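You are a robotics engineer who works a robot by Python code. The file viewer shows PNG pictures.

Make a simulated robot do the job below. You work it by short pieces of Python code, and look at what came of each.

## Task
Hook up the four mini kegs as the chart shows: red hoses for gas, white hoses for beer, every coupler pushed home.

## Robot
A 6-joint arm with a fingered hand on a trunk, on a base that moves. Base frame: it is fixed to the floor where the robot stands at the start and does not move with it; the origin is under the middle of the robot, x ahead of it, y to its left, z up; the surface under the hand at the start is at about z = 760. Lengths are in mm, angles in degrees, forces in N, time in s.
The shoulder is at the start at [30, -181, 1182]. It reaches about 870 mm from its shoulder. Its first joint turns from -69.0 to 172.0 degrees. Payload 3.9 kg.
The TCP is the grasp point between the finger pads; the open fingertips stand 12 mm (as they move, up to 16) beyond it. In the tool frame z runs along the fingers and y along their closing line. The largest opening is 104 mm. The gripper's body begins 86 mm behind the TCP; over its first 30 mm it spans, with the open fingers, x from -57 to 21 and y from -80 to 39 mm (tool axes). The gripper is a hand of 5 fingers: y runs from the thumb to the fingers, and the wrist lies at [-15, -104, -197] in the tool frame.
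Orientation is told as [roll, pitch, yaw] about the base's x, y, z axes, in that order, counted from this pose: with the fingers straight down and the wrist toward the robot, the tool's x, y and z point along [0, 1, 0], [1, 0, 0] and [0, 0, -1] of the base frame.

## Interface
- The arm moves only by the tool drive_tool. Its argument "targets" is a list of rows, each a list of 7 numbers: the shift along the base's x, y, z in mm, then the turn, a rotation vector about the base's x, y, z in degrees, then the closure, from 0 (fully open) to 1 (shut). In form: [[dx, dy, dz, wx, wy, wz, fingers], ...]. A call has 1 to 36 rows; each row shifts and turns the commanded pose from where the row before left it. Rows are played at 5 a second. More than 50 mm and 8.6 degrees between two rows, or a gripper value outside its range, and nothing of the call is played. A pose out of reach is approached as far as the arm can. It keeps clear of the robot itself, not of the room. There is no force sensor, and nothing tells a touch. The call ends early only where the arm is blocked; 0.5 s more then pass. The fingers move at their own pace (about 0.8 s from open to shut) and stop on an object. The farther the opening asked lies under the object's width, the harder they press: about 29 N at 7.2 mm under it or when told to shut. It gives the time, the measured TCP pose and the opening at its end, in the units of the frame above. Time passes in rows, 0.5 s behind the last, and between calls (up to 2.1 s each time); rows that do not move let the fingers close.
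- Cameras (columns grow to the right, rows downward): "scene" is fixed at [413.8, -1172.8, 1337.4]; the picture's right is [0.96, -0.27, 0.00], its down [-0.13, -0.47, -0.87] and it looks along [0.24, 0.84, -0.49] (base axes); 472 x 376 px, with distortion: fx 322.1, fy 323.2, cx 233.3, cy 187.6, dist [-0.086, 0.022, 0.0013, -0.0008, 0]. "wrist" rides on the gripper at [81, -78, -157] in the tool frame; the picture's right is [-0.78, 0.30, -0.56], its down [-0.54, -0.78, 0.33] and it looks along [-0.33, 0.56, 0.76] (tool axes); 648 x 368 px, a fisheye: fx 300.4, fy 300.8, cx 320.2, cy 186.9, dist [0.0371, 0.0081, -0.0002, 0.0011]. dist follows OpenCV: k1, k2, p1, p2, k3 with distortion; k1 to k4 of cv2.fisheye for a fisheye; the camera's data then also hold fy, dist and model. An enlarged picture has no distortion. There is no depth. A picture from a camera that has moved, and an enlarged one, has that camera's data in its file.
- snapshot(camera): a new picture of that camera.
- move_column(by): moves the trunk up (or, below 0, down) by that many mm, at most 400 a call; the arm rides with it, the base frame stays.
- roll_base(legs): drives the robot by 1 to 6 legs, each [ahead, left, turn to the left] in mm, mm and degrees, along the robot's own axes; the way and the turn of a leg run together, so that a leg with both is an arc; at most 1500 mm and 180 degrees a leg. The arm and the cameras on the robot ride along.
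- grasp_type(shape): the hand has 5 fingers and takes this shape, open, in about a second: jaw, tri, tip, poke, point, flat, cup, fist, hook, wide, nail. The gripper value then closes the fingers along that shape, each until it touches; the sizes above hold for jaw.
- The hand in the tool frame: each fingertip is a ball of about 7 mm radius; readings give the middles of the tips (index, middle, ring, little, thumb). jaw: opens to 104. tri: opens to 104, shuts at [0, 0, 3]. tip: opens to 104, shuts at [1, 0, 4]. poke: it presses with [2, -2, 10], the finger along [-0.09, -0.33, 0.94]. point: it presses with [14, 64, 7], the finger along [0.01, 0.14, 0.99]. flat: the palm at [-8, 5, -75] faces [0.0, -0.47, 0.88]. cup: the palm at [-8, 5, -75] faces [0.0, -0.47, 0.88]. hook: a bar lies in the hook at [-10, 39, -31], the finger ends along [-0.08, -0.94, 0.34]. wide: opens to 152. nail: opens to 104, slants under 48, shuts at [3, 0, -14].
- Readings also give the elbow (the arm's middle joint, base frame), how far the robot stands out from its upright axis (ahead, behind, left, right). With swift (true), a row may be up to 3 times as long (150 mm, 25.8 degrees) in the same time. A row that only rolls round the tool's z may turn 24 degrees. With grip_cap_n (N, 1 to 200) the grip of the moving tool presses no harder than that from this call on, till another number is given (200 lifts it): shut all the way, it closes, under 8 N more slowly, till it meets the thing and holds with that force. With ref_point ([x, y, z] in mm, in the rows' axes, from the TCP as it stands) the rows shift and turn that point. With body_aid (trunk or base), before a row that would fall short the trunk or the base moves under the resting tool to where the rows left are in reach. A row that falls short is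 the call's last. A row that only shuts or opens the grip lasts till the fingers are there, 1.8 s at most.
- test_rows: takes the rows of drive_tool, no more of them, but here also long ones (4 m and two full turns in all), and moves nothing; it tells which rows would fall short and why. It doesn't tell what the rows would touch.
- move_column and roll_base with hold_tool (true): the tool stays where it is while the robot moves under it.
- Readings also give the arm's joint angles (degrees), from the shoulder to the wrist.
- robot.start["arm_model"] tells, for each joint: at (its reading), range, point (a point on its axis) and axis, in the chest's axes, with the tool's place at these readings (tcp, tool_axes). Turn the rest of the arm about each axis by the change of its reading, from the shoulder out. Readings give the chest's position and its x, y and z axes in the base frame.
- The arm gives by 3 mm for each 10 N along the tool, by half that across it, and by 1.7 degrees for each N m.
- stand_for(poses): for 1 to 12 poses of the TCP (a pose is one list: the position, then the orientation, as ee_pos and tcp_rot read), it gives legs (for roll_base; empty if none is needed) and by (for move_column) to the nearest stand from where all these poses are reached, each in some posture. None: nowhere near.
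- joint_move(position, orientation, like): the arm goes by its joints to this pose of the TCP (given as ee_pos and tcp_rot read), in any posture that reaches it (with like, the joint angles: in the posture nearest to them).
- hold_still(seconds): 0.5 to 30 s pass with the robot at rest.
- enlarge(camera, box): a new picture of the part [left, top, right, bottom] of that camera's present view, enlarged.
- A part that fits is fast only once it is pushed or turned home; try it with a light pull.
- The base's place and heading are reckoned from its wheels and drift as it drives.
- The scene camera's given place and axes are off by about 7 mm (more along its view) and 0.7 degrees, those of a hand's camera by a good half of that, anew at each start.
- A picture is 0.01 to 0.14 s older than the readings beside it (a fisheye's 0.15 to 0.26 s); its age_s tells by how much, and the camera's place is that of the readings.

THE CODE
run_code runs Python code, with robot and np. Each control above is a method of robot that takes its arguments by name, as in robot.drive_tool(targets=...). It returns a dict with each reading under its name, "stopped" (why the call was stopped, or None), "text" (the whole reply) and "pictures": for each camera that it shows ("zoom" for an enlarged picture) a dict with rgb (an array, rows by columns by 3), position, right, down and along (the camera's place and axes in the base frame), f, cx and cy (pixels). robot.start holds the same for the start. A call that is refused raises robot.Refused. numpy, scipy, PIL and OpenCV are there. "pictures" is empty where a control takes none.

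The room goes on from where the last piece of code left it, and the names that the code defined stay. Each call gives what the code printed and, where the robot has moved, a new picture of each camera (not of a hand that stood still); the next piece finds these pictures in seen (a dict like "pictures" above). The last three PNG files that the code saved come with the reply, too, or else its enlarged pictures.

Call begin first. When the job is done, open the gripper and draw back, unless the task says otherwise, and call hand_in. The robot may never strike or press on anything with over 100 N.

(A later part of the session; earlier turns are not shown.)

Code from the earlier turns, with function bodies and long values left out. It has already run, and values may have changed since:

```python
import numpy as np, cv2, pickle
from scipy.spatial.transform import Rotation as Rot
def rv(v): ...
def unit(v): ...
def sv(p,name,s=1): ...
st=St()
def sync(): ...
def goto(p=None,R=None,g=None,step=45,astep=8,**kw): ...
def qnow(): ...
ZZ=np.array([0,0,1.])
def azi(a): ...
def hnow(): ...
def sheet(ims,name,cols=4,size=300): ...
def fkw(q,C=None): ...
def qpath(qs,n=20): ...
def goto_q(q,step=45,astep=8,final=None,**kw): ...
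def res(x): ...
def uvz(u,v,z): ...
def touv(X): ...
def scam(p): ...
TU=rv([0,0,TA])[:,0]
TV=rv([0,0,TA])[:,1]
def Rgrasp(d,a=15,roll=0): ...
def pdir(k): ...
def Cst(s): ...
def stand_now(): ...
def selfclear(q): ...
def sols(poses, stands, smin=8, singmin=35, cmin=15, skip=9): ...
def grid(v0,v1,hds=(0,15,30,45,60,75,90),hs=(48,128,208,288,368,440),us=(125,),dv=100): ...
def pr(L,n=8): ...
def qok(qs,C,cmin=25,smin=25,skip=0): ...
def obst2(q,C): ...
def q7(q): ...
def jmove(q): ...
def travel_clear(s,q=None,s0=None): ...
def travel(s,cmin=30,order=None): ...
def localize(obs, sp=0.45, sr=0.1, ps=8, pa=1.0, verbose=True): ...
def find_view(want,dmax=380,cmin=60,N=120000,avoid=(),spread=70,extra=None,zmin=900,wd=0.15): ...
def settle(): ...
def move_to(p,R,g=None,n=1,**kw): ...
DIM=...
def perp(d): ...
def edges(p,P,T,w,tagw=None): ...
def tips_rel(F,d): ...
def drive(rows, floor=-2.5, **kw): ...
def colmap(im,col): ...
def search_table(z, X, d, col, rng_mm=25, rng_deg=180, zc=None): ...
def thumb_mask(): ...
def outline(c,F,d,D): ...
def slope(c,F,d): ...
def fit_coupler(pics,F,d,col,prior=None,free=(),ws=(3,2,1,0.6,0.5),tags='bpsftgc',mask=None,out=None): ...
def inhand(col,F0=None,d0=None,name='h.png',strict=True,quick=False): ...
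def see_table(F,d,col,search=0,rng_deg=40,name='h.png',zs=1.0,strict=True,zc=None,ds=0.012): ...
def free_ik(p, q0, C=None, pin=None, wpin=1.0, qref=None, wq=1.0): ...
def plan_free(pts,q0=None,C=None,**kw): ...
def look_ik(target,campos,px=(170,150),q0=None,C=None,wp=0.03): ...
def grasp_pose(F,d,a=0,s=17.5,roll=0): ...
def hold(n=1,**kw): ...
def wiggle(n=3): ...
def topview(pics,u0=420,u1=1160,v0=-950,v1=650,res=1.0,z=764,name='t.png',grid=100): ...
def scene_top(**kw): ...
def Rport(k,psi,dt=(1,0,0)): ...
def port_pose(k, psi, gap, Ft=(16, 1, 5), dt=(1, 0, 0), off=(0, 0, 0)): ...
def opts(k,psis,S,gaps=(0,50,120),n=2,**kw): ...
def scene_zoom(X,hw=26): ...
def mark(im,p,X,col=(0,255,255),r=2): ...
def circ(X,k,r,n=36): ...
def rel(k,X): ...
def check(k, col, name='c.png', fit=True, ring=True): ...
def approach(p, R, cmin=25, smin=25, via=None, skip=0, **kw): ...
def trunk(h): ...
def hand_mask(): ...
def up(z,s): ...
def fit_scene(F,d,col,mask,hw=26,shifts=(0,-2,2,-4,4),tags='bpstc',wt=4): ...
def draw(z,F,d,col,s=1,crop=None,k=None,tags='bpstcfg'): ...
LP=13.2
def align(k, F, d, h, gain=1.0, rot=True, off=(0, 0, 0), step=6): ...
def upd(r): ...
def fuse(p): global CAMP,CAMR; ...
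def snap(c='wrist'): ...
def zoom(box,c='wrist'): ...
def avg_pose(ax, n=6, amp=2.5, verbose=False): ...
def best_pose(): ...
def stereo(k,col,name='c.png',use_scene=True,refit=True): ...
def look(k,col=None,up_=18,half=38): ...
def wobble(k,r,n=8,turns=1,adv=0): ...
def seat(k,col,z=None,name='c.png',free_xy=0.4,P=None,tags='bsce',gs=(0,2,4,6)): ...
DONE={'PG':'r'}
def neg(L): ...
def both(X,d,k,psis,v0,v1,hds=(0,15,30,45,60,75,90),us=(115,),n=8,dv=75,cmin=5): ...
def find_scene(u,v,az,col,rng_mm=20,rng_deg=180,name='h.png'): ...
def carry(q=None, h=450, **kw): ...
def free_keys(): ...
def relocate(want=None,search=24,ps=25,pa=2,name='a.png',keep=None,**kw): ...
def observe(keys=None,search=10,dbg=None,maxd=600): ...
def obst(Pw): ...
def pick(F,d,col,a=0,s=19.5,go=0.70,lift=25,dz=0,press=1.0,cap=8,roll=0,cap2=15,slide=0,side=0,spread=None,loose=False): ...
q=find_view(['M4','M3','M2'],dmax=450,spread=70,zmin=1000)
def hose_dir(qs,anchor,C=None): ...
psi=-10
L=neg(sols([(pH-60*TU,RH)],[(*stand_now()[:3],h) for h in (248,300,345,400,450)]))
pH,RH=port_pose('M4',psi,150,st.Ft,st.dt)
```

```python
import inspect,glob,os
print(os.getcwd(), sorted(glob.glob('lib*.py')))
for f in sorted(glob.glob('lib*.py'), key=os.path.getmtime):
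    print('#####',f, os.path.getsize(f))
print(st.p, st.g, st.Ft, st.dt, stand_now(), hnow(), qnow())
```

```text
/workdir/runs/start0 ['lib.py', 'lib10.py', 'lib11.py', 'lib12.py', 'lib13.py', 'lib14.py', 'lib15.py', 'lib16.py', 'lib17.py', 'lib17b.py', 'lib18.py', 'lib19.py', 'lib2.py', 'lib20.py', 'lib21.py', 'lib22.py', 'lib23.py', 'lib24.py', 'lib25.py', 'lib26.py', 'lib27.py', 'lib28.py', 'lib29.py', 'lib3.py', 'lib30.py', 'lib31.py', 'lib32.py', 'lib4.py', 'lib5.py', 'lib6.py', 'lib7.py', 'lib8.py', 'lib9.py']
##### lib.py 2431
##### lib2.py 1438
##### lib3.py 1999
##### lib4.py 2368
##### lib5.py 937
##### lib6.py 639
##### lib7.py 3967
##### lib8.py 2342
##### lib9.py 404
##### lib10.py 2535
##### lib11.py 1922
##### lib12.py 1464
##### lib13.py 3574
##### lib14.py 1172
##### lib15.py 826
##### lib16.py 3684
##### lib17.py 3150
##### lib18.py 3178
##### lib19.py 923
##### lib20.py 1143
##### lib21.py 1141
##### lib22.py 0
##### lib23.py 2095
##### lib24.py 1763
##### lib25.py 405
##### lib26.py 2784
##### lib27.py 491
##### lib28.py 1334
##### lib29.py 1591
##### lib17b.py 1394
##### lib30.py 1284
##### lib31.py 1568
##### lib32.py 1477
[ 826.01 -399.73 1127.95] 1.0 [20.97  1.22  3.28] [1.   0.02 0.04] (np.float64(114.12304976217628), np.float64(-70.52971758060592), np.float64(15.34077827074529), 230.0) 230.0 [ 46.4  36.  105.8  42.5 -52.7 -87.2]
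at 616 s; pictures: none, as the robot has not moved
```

```python
psi=-10
move_to(*port_pose('M4',psi,70,st.Ft,st.dt),step=15); settle()
inhand('r',name=None)
move_to(*port_pose('M4',psi,28,st.Ft,st.dt),step=10); 
print(avg_pose(ZZ,6)); settle()
F,d=stereo('M4','r')
```

```text
inhand F [20.78  1.43  3.81] tip [34.27  1.56  4.22] tilt 1.7 yaw 0.6 (92, 89, 0.023) gap 13.5
[0.15 0.57 0.55]
inhand F [21.28  0.07  1.95] tip [34.77  0.21  2.44] tilt 2.1 yaw 0.6 (91, 72, 0.047) gap 13.4
scene fit (57, 26, 0.18) views 51 depth change 2.3 scene lateral -1.71
  tip [ 2.51  1.23 16.35] face [ 2.79  1.34 29.55] axis off [-0.48  1.21  0.  ] Ft [20.52  1.06  3.89] dt [ 1.   -0.    0.01]
at 626 s; pictures: scene, wrist, c.png
```

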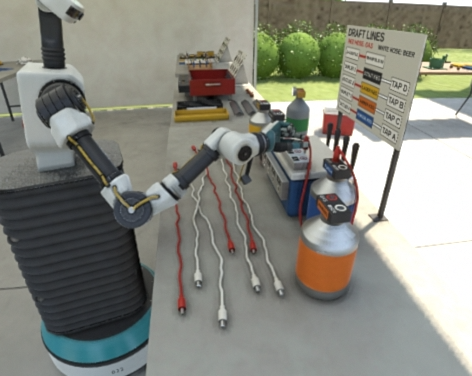

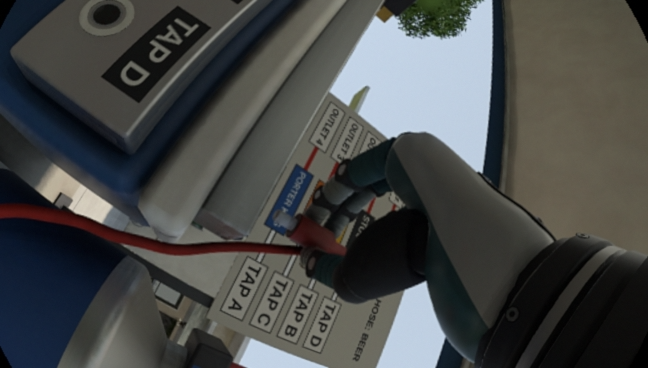

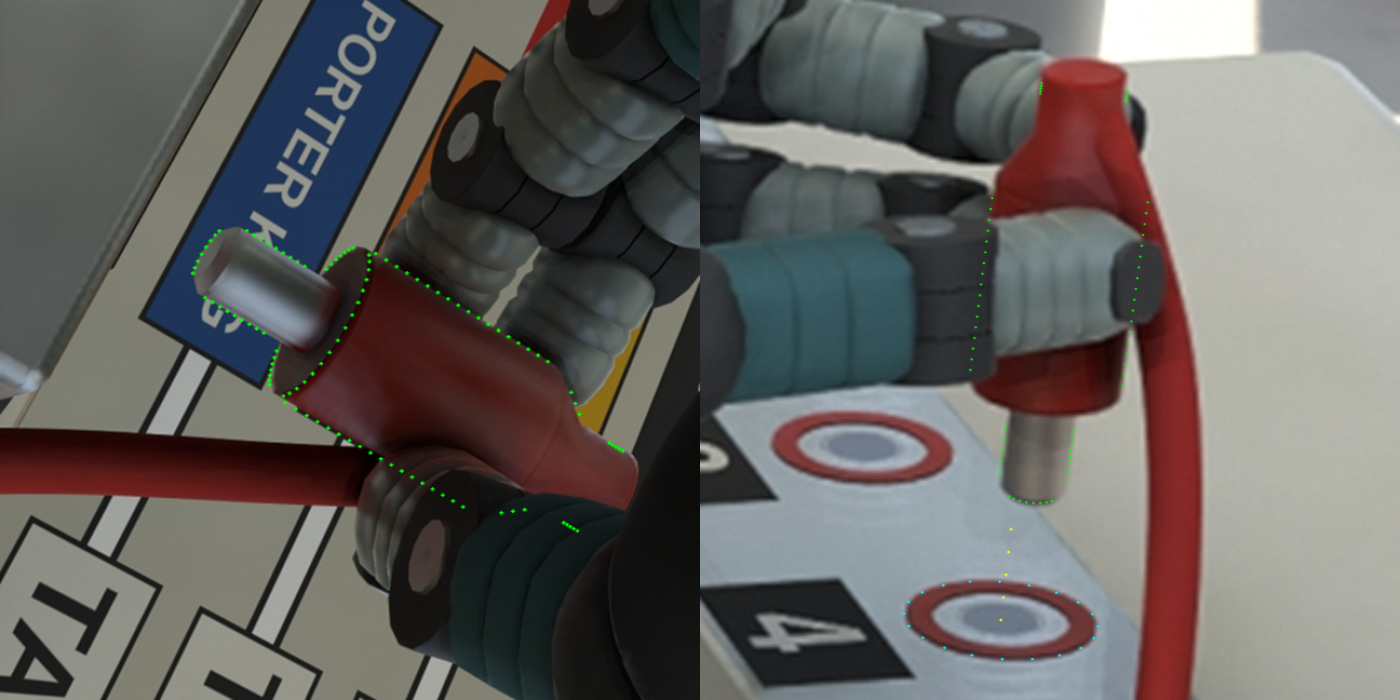

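```python
align('M4',F,d,3,gain=.9)
F,d=stereo('M4','r')
```

```text
inhand F [19.78  1.05  5.1 ] tip [33.27  0.52  5.5 ] tilt 1.7 yaw -2.2 (68, 64, 0.035) gap 13.6
scene fit (58, 36, 0.127) views 53 depth change 0.1 scene lateral -0.06
  tip [ 1.59 -0.61  3.77] face [ 1.51 -0.08 16.95] axis off [-2.34 -0.33  0.  ] Ft [19.76  1.08  5.16] dt [ 1.   -0.04  0.02]
at 628 s; pictures: scene, wrist, c.png
```

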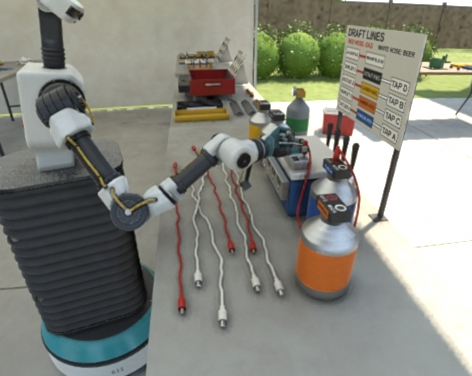

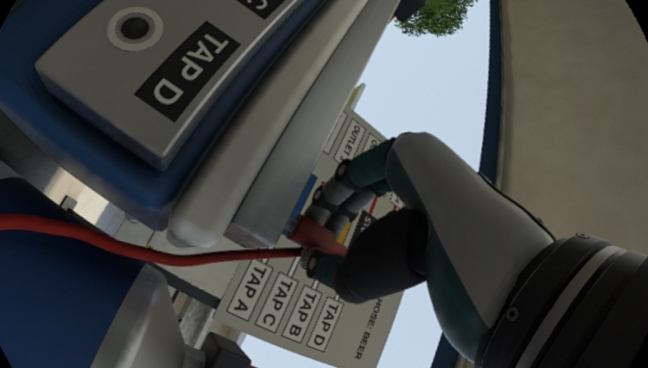

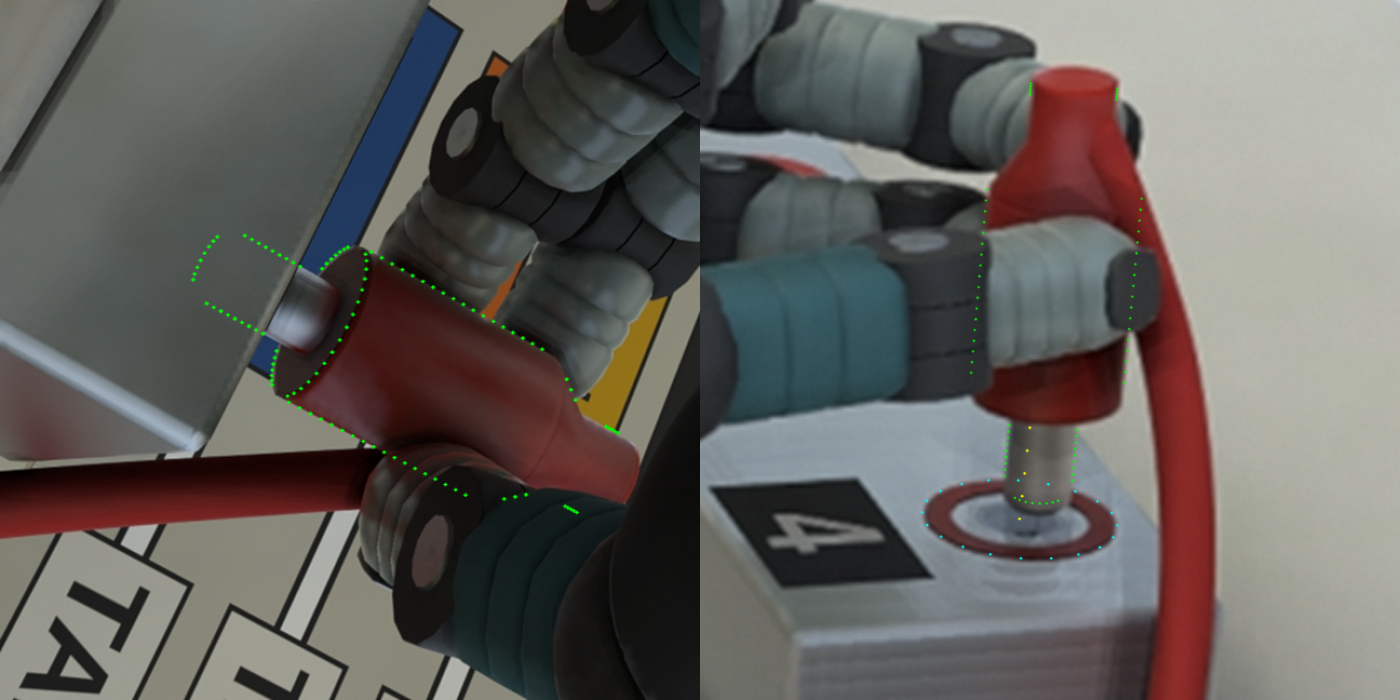

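```python
st.Ft=np.array([20.52,1.06,3.89]); st.dt=unit([1,0,0.01])
def est(k,col,name='c.png'):
    P,R=best_pose(); F=P+R@st.Ft; d=R@st.dt
    zs,(Fs,ds,_,qq)=fit_scene(F,d,col,hand_mask())
    ns=unit(np.cross(Fs-zs['position'],ds))
    print('model tip',rel(k,F+LP*d),'scene tip',rel(k,Fs+LP*ds),qq,'lag',(st.p-st.cp-st.off)@np.array([TU,TV,ZZ]).T)
    if name: sheet([draw(zs,F,d,col,4,32,k,'bpst'),draw(zs,Fs,ds,col,4,32,k,'bpst')],name,cols=2,size=700)
    return F,d
goto(st.cp-1.8*TU); settle(); snap()
F,d=est('M4','r')
```

```text
model tip [-1.56  0.16  3.  ] scene tip [-0.7  -0.7   1.85] (58, 31, 0.085) lag [ 0.17 -1.19 -0.41]
at 629 s; pictures: scene, wrist, c.png
```

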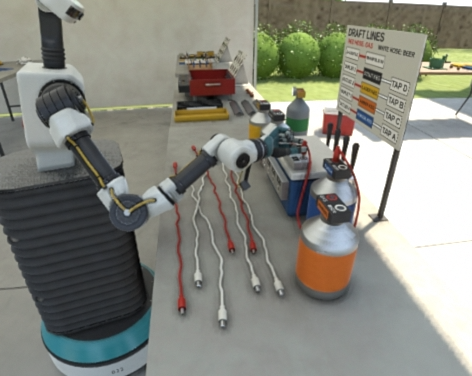

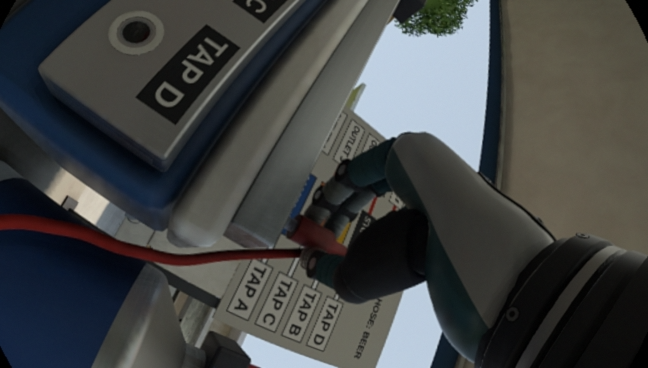

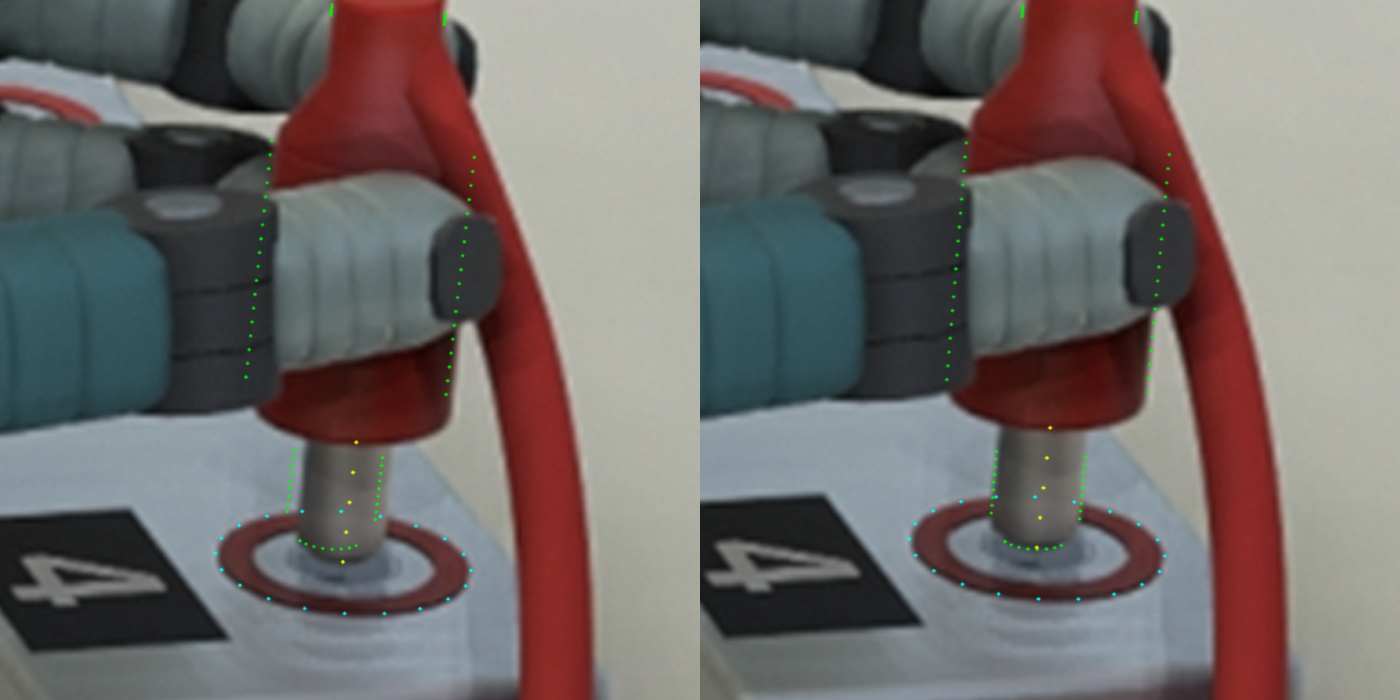

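```python
def lag():
    snap(); return (st.p-st.cp-st.off)@np.array([TU,TV,ZZ]).T
goto(st.cp+0.5*TU+0.6*TV)
ims=[]
for i in range(4):
    goto(st.cp-2.5*ZZ); l=lag(); print(i,l,st.r['finger_gap']); ims.append(look('M4'))
    if l[2]>2: break
sheet(ims,'c.png',cols=4,size=400)
```

```text
0 [ 0.54 -1.16  0.66] 13.6
1 [0.56 0.03 0.71] 13.5
2 [ 1.11 -0.54  1.38] 12.8
3 [0.02 0.48 2.09] 12.8
at 632 s; pictures: scene, wrist, c.png
```

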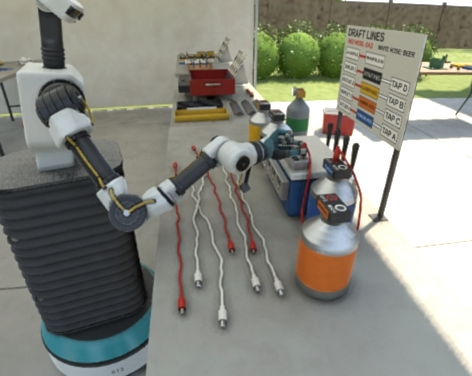

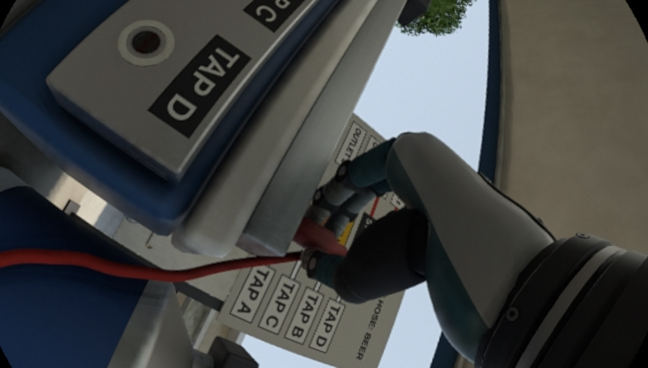

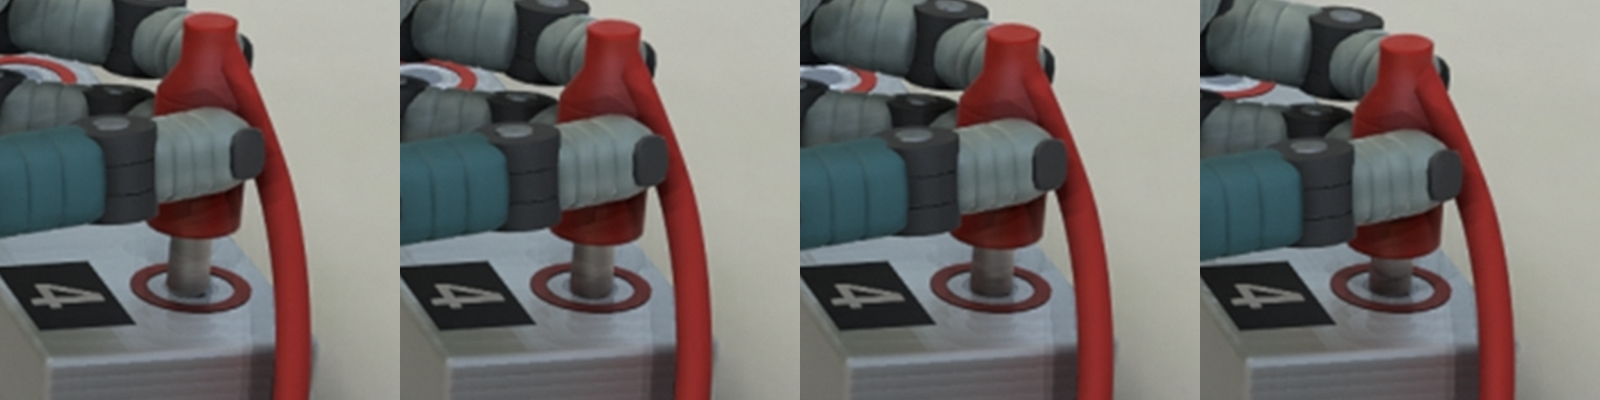

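```python
hold(2,grip_cap_n=25)
ims=[]
for i in range(4):
    wobble('M4',1.0,turns=1,adv=2.5); l=lag(); print(i,l,st.r['finger_gap']); ims.append(look('M4'))
    if l[2]>5: break
sheet(ims,'c.png',cols=4,size=400)
```

```text
0 [ 0.02 -0.21  3.13] 11.0
1 [0.99 0.2  3.31] 11.0
2 [-0.98  0.8   4.41] 10.9
3 [-0.08 -0.12  6.47] 10.8
at 642 s; pictures: scene, wrist, c.png
```

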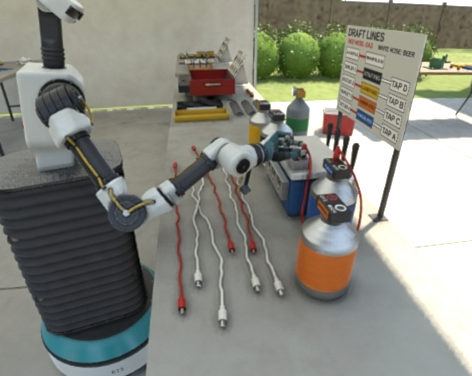

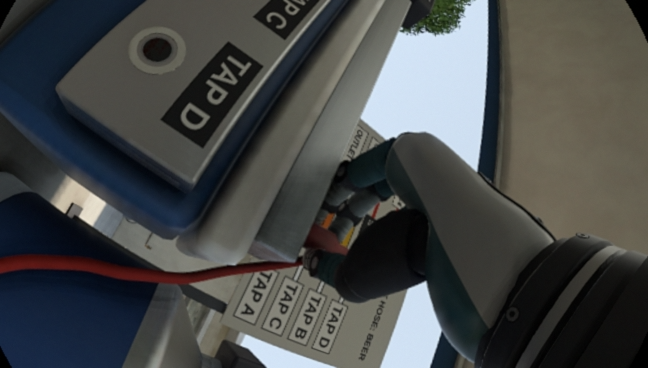

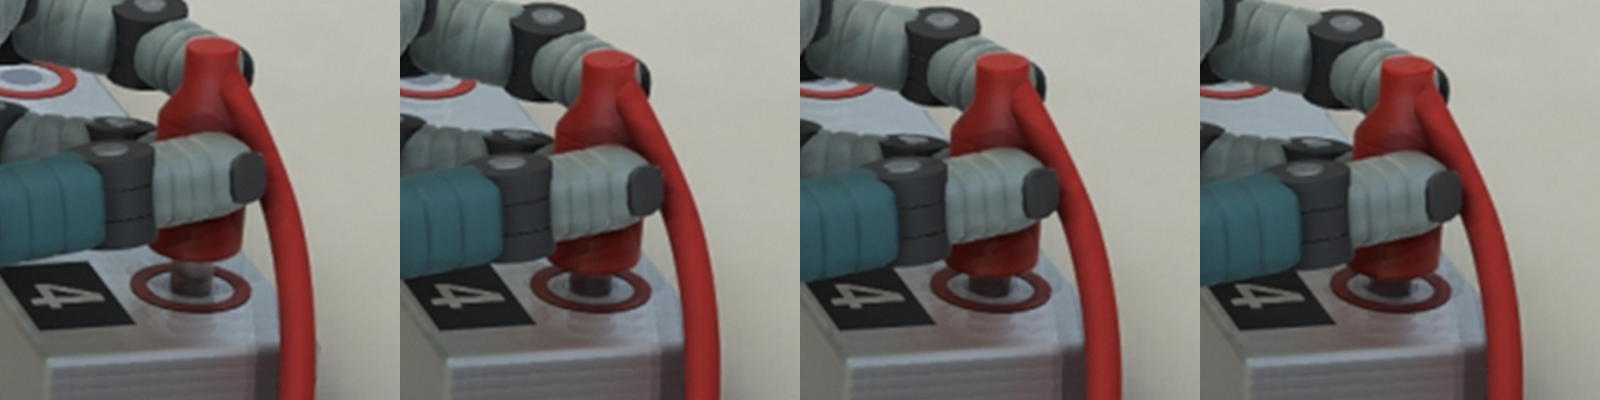

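```python
def rlag(): return Rot.from_matrix(st.R@(rv(st.woff)@st.cR).T).as_rotvec(degrees=True)@np.array([TU,TV,ZZ]).T
ims=[]
for i in range(3):
    wobble('M4',2.2,turns=2); l=lag(); print(i,l,rlag(),st.r['finger_gap']); ims.append(look('M4'))
sheet(ims,'c.png',cols=3,size=500)
```

```text
0 [0.49 0.17 6.83] [ 0.31 -0.57 -0.05] 9.0
1 [ 0.8  -0.15  5.39] [ 0.2  -0.52  0.01] 8.9
2 [ 1.03 -0.21  3.71] [ 0.1  -0.29  0.02] 8.7
at 653 s; pictures: scene, wrist, c.png
```

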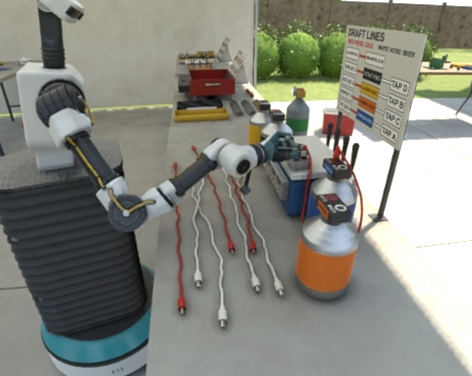

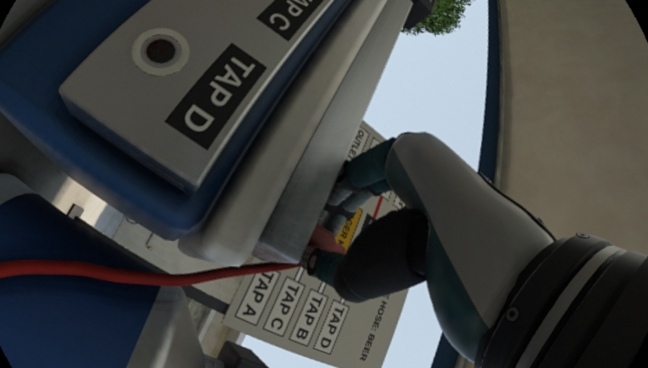

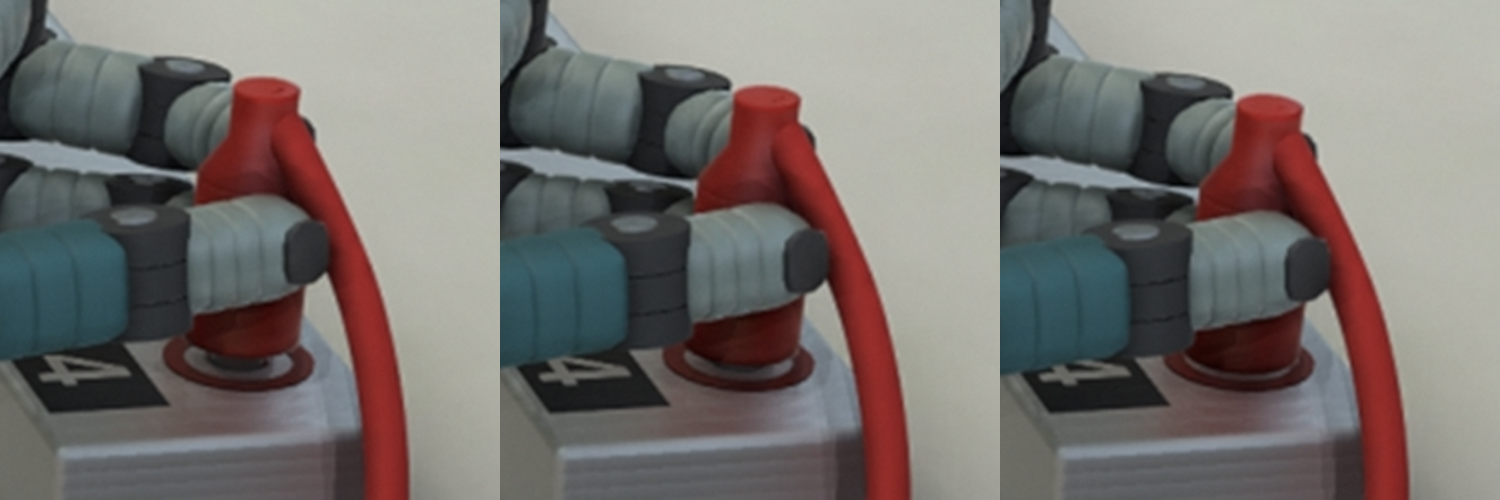

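```python
ims=[]
for i in range(3):
    wobble('M4',2.2,turns=2,adv=3 if i==0 else (1.5 if i==1 else 0)); l=lag(); print(i,l,rlag(),st.r['finger_gap']); ims.append(look('M4'))
sheet(ims,'c.png',cols=3,size=500)
```

```text
0 [0.33 0.22 6.53] [ 0.2  -0.52 -0.06] 8.6
1 [ 1.   -0.28  7.08] [ 0.24 -0.64  0.02] 7.7
2 [-0.03  0.12  3.85] [ 0.14 -0.27 -0.08] 9.0
at 665 s; pictures: scene, wrist, c.png
```

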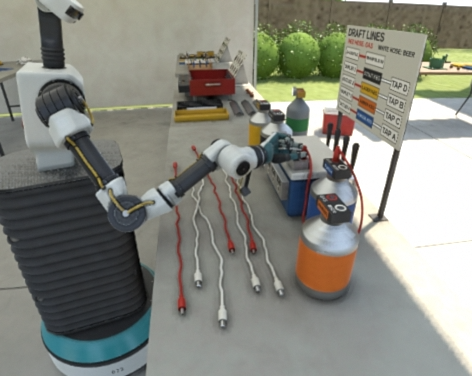

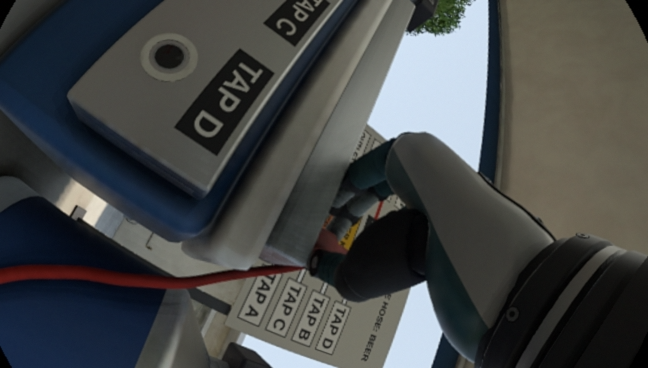

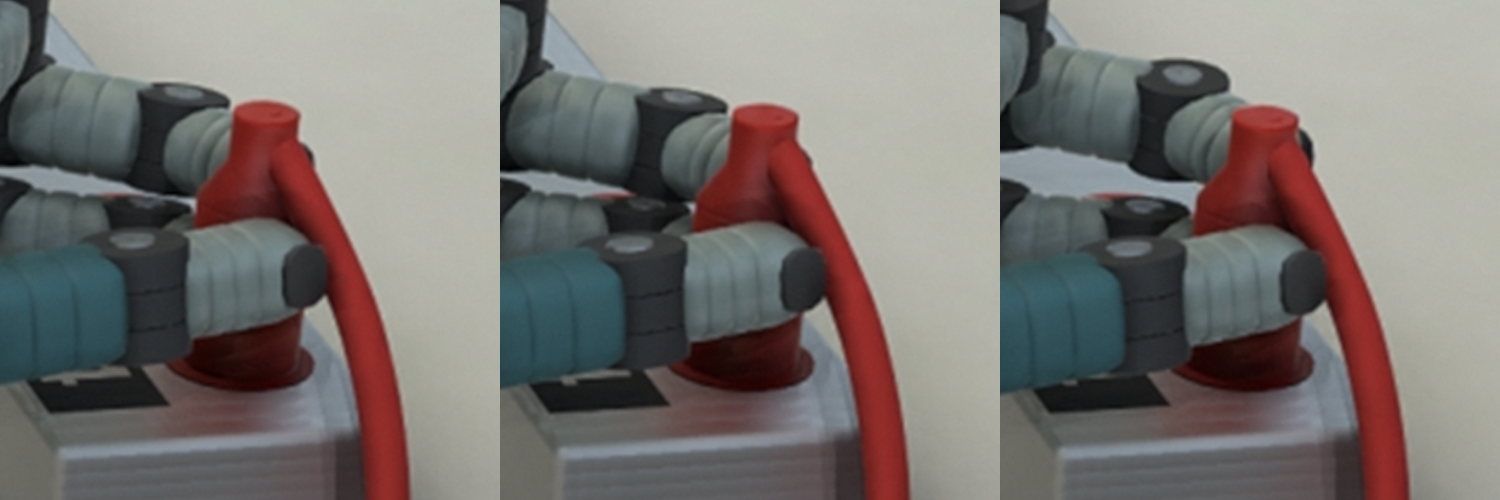

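```python
goto(st.cp+3.8*ZZ); goto(g=0.62); settle()
goto(st.cp-25*st.R[:,2]+15*ZZ,step=10); settle()
r=seat('M4','r')
```

```text
M4 face [ 0.05  0.21 -0.2 ] lean [-0.4   0.06  0.  ] (61, 36, 0.126)
at 669 s; pictures: scene, wrist, c.png
```

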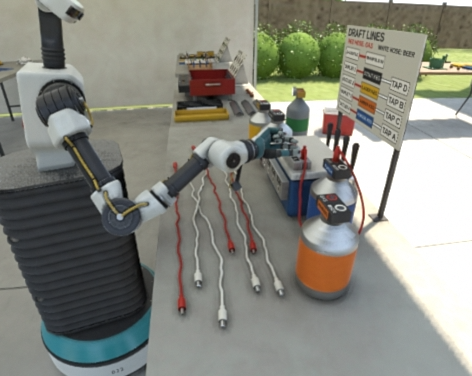

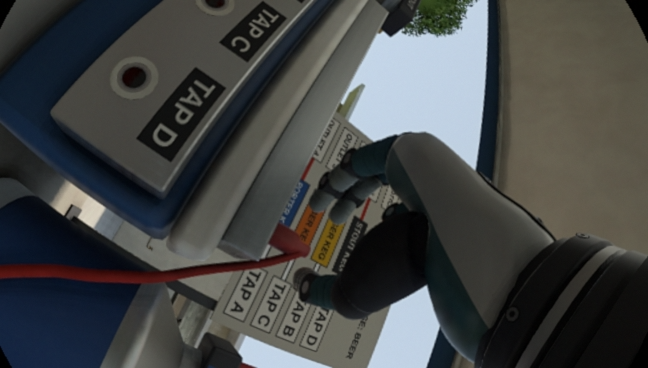

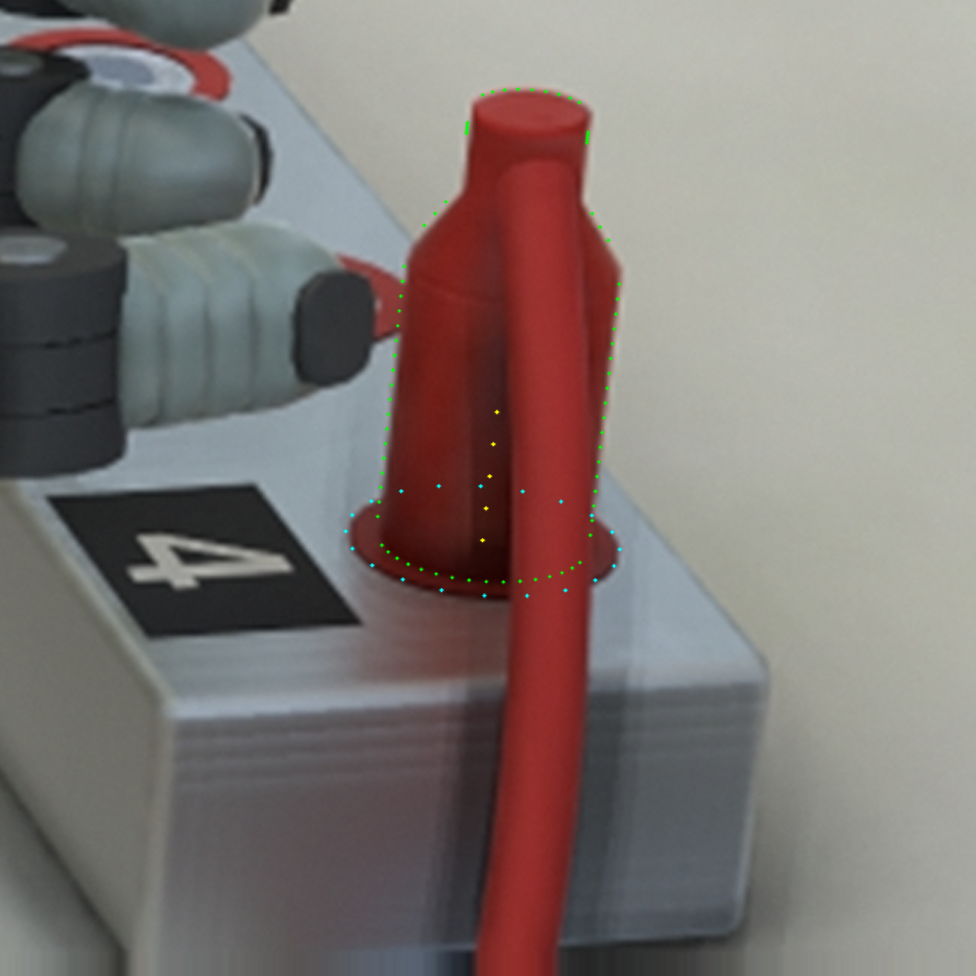

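```python
DONE['M4']='r'
goto(st.cp-60*st.R[:,2]+90*ZZ,step=25)
carry()
im=scene_top(v0=-800,v1=450)
```

```text
carry [ 686. -354. 1036.] 158 110 156
at 678 s; pictures: scene, wrist, t.png
```

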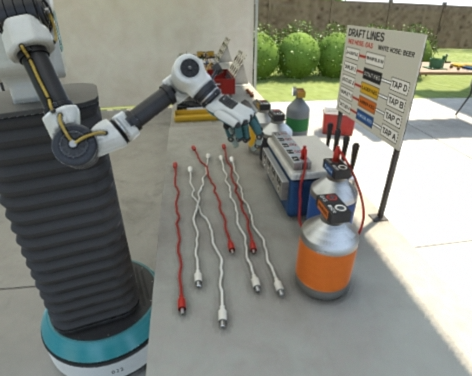

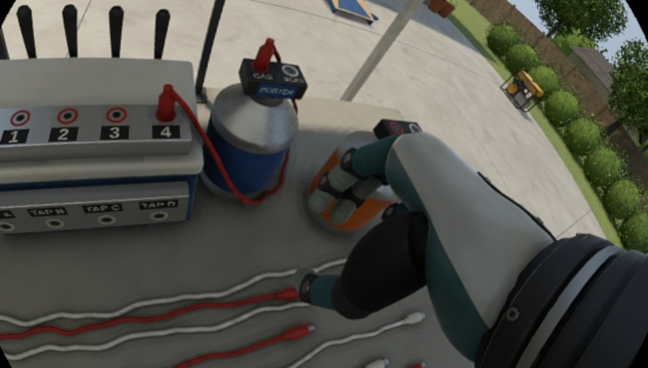

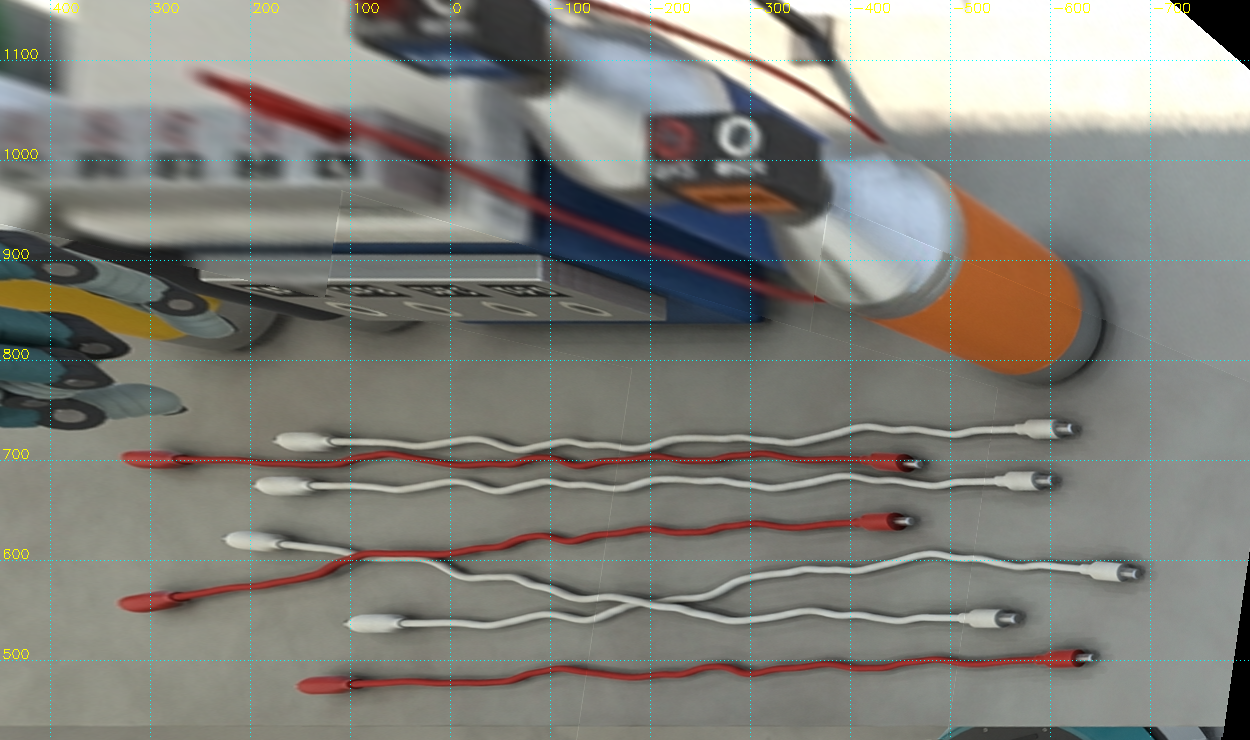

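```python
print(Rport('A',0,(1,0,0)).T@np.array([TU,TV,ZZ]).T, Rport('A',15,(1,0,0)).T@np.array([TU,TV,ZZ]).T)
G=grid(-500,600,us=(115,),hds=(-30,-15,0,15,30,45,60,75,90),hs=(168,208,248,288,345,400,450),dv=100)
for psi in (-20,-10,0,10,20):
    L=sols([port_pose('A',psi,gp,(20,1,4)) for gp in (0,60,110)],G,cmin=-5)
    print('psi',psi,len(L),len(neg(L))); pr(neg(L),4); pr([l for l in L if l[2][0][4]>0],1)
```

```text
[[ 1. -0.  0.]
 [ 0. -1.  0.]
 [ 0.  0. -1.]] [[ 1.   -0.    0.  ]
 [-0.   -0.97 -0.26]
 [ 0.    0.26 -0.97]]
psi -20 0 0
psi -10 0 0
psi 0 19 4
15 (115, 200, 45, 450) [ 17.  40.  49.   4. -89. 114.] [ -15.   47.   89.   21. -100.  135.] 8
12 (115, 200, 45, 400) [ 12.  45.  62.  11. -98. 116.] [ -23.   61.  100.   36. -102.  145.] 8
11 (115, 300, 45, 450) [ 13.  47.  41.  13. -78. 109.] [-34.  63.  86.  38. -82. 142.] 8
11 (115, 100, 60, 450) [ -4.  50.  66.  26. -96. 134.] [-33.  60.  99.  43. -96. 161.] 8
21 (115, -100, 60, 208) [-33. 122.  72. -74.  86. -39.] [-18. 114.  99. -83.  94. -18.] 8
psi 10 24 4
24 (115, 200, 45, 450) [ 12.  45.  54.  20. -87. 114.] [-25.  59.  93.  40. -87. 142.] 13
14 (115, 300, 30, 345) [ 34.  42.  52.   8. -94.  94.] [-10.  65.  96.  42. -96. 126.] 13
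12 (115, 0, 60, 450) [  6.  45.  67.  26. -98. 134.] [ -18.   49.   99.   37. -103.  157.] 13
10 (115, 100, 45, 450) [ 21.  35.  54.   8. -93. 116.] [  -6.   39.   91.   20. -105.  134.] 13
25 (115, -300, 75, 208) [-38. 122.  59. -58.  84. -39.] [-25. 119.  86. -67.  84. -17.] 13
psi 20 34 5
21 (115, 100, 45, 450) [ 16.  40.  60.  24. -90. 117.] [-14.  49.  96.  37. -93. 140.] 13
17 (115, 100, 45, 400) [ 13.  46.  71.  30. -98. 121.] [-21.  64. 106.  51. -90. 150.] 13
13 (115, 200, 30, 400) [ 35.  33.  48.  10. -91.  99.] [   3.   43.   91.   28. -102.  119.] 13
10 (115, -100, 60, 450) [ 17.  38.  63.  24. -97. 134.] [  -5.   38.   95.   30. -105.  152.] 13
25 (115, -200, 60, 168) [-20. 122.  75. -63.  79. -40.] [ -6. 116. 100. -74.  84. -19.] 13
at 678 s; pictures: none, as the robot has not moved
```

```python
Fw4,dw4=find_scene(719,147,90,'w',rng_mm=12,rng_deg=30)
for psi in (10,15,20):
    G=grid(100,300,us=(115,),hds=(30,37,45,52),hs=(400,450),dv=50)
    L=neg(sols([port_pose('A',psi,gp,(20,1,4)) for gp in (0,60,110)],G,cmin=-5)); print(psi); pr(L,4)
print(obst2(L[0][2][0],Cst(L[0][1])))
g,Rg=grasp_pose(Fw4,dw4,s=19.5)
pr(neg(sols([(g+[0,0,100],Rg),(g,Rg),(g+45*TV,Rg)],[(115,v,hd,h) for v in (150,200) for hd in (37,45) for h in (288,345,400,450)],cmin=5)))
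```

```text
scene F [717.68 146.96 766.95] az 91 (86, 46, 0.119)
10
24 (115, 200, 45, 450) [ 12.  45.  54.  20. -87. 114.] [-25.  59.  93.  40. -87. 142.] 13
19 (115, 250, 37, 400) [ 22.  43.  54.  14. -91. 104.] [-19.  62.  95.  41. -92. 134.] 13
18 (115, 100, 52, 450) [  7.  45.  64.  23. -94. 125.] [-23.  54.  98.  38. -96. 150.] 13
18 (115, 150, 45, 450) [ 16.  40.  56.  14. -91. 115.] [-15.  48.  93.  30. -97. 138.] 13
15
23 (115, 150, 45, 450) [ 14.  43.  58.  22. -89. 115.] [-20.  54.  95.  39. -90. 141.] 13
20 (115, 200, 45, 450) [ 10.  48.  56.  28. -85. 113.] [-32.  65.  95.  49. -78. 145.] 13
18 (115, 100, 52, 450) [  4.  48.  66.  32. -91. 126.] [-29.  61. 100.  46. -86. 154.] 13
16 (115, 200, 37, 400) [ 23.  41.  58.  16. -94. 106.] [-13.  57.  97.  39. -96. 134.] 13
20
25 (115, 150, 45, 450) [ 11.  46.  60.  30. -87. 115.] [-25.  60.  96.  47. -82. 144.] 13
21 (115, 100, 45, 450) [ 16.  40.  60.  24. -90. 117.] [-14.  49.  96.  37. -93. 140.] 13
20 (115, 200, 37, 400) [ 22.  44.  59.  24. -93. 106.] [-18.  63.  98.  49. -87. 137.] 13
18 (115, 150, 37, 450) [ 28.  34.  48.  14. -86. 106.] [ -4.  42.  89.  28. -96. 126.] 13
{'table': (71, 1), 'L': (190, 17), 'S': (68, 15), 'P': (218, 11), 'A': (366, 11), 'bot': (293, 15), 'cooler': (0, 6), 'handles': (128, 15), 'chart': (197, 15), 'plugs': (138, 11)}
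29 (115, 200, 45, 400) [-16.  46. 110.  11. -70.  65.] [ -4.  24.  89.  -5. -60.  53.] 41
25 (115, 200, 45, 450) [-13.  37. 101.   5. -64.  59.] [ -2.  20.  78.  -9. -51.  54.] 41
25 (115, 150, 45, 345) [ -3.  40. 115.   9. -85.  58.] [  3.  20.  97.  -7. -72.  49.] 41
23 (115, 200, 37, 288) [  5.  43. 121.  17. -91.  52.] [  8.  21. 106.  -2. -80.  40.] 41
22 (115, 150, 45, 400) [ -4.  32. 107.   3. -77.  54.] [  3.  17.  85. -11. -62.  51.] 41
22 (115, 200, 37, 345) [  2.  34. 113.   9. -84.  46.] [  6.  17.  95.  -6. -70.  40.] 41
20 (115, 150, 45, 450) [ -4.  27.  98.  -1. -69.  53.] [  4.  15.  73. -14. -52.  53.] 41
19 (115, 200, 37, 400) [  1.  28. 104.   4. -75.  44.] [  6.  14.  84.  -9. -59.  41.] 41
at 678 s; pictures: h.png
```

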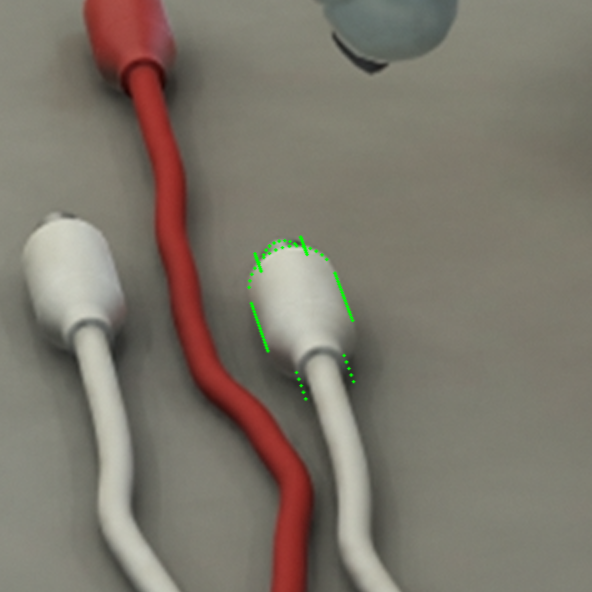

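```python
Tw4=touv(Fw4)
travel((115,190,45,450))
relocate(['SG','SB','IN','A'],search=26)
```

```text
stand [118. 185.  44. 448.] turn_first 80
loc [['SG', 'SB', 'IN', 'M1', 'M2', 'M3', 'A', 'B', 'C']] shift [ -0.92 -14.24   0.  ] dyaw -0.72 maxres 1.2
at 686 s; pictures: scene, wrist, a.png
```

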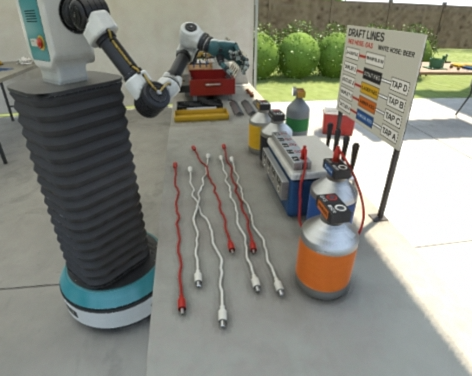

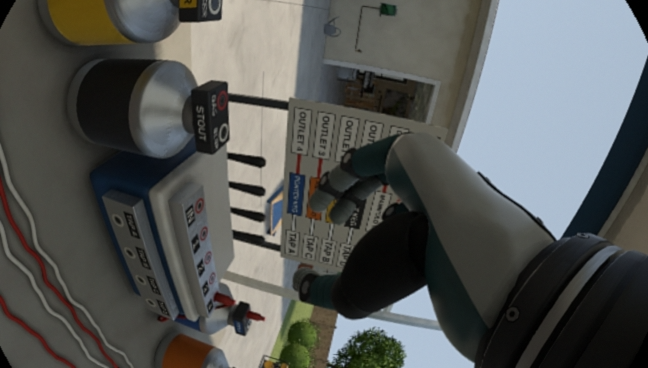

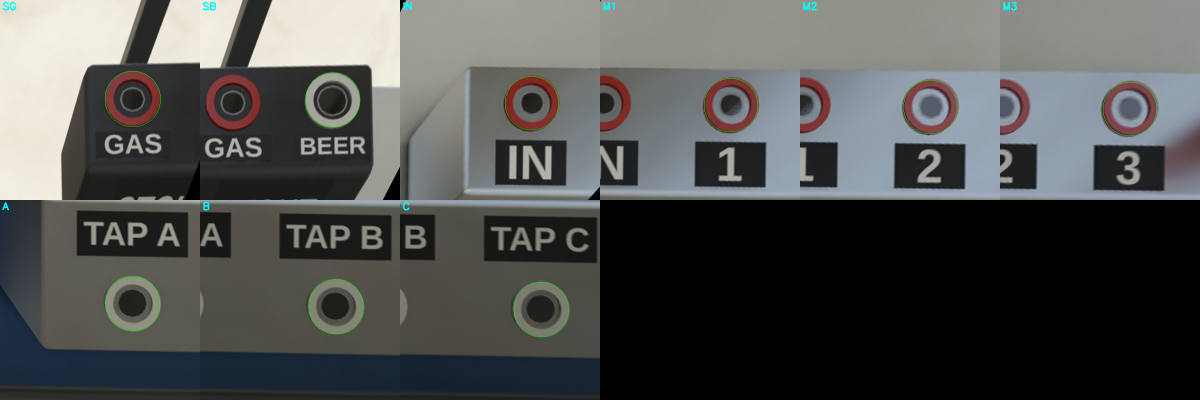

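```python
F=uvz(*Tw4); d=azi(91)
g,Rg=grasp_pose(F,d,s=19.5)
st.g=0.7
approach(g+[0,0,130],Rg,step=35,astep=7)
relocate(keep=st.obs,search=8,ps=5,pa=.5,name=None)
F=uvz(*Tw4); d=azi(91); g,Rg=grasp_pose(F,d,s=19.5)
move_to(g+[0,0,35],Rg,0.7); settle()
F,d=see_table(F,d,'w',search=15,rng_deg=15,zs=0.4,strict=False)
```

```text
no: [ -11.   61.   98. -152.   62. -119.] 60 7 172
Traceback (most recent call last):
  File "code121", line 5, in <module>
    relocate(keep=st.obs,search=8,ps=5,pa=.5,name=None)
    ~~~~~~~~^^^^^^^^^^^^^^^^^^^^^^^^^^^^^^^^^^^^^^^^^^^
AssertionError: too few rings
at 690 s; pictures: scene, wrist
```

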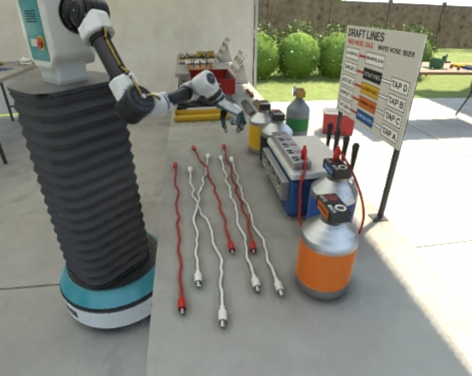

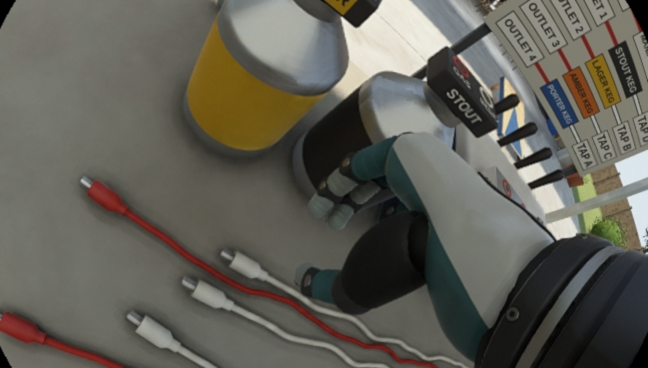

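```python
move_to(g+[0,0,35],Rg,0.7); settle()
F,d=see_table(F,d,'w',search=15,rng_deg=15,zs=0.4,strict=False)
print(DIM)
```

```text
table F [717.02 144.54 767.87] az 90.4 dz -0.01 (99, 80, 0.04) score 0.7
{'r': {'rb': 9, 'Lb': 26.2, 'rp': 4, 'Lp': 13.5, 'rs': 5, 'Lc': 32.2, 'Ls': 39.6, 'ch': 0.9}, 'w': {'rb': 9, 'Lb': 26.2, 'rp': 5.0, 'Lp': 13.5, 'rs': 5, 'Lc': 32.2, 'Ls': 39.6, 'ch': 0.9}}
at 693 s; pictures: scene, wrist, h.png
```

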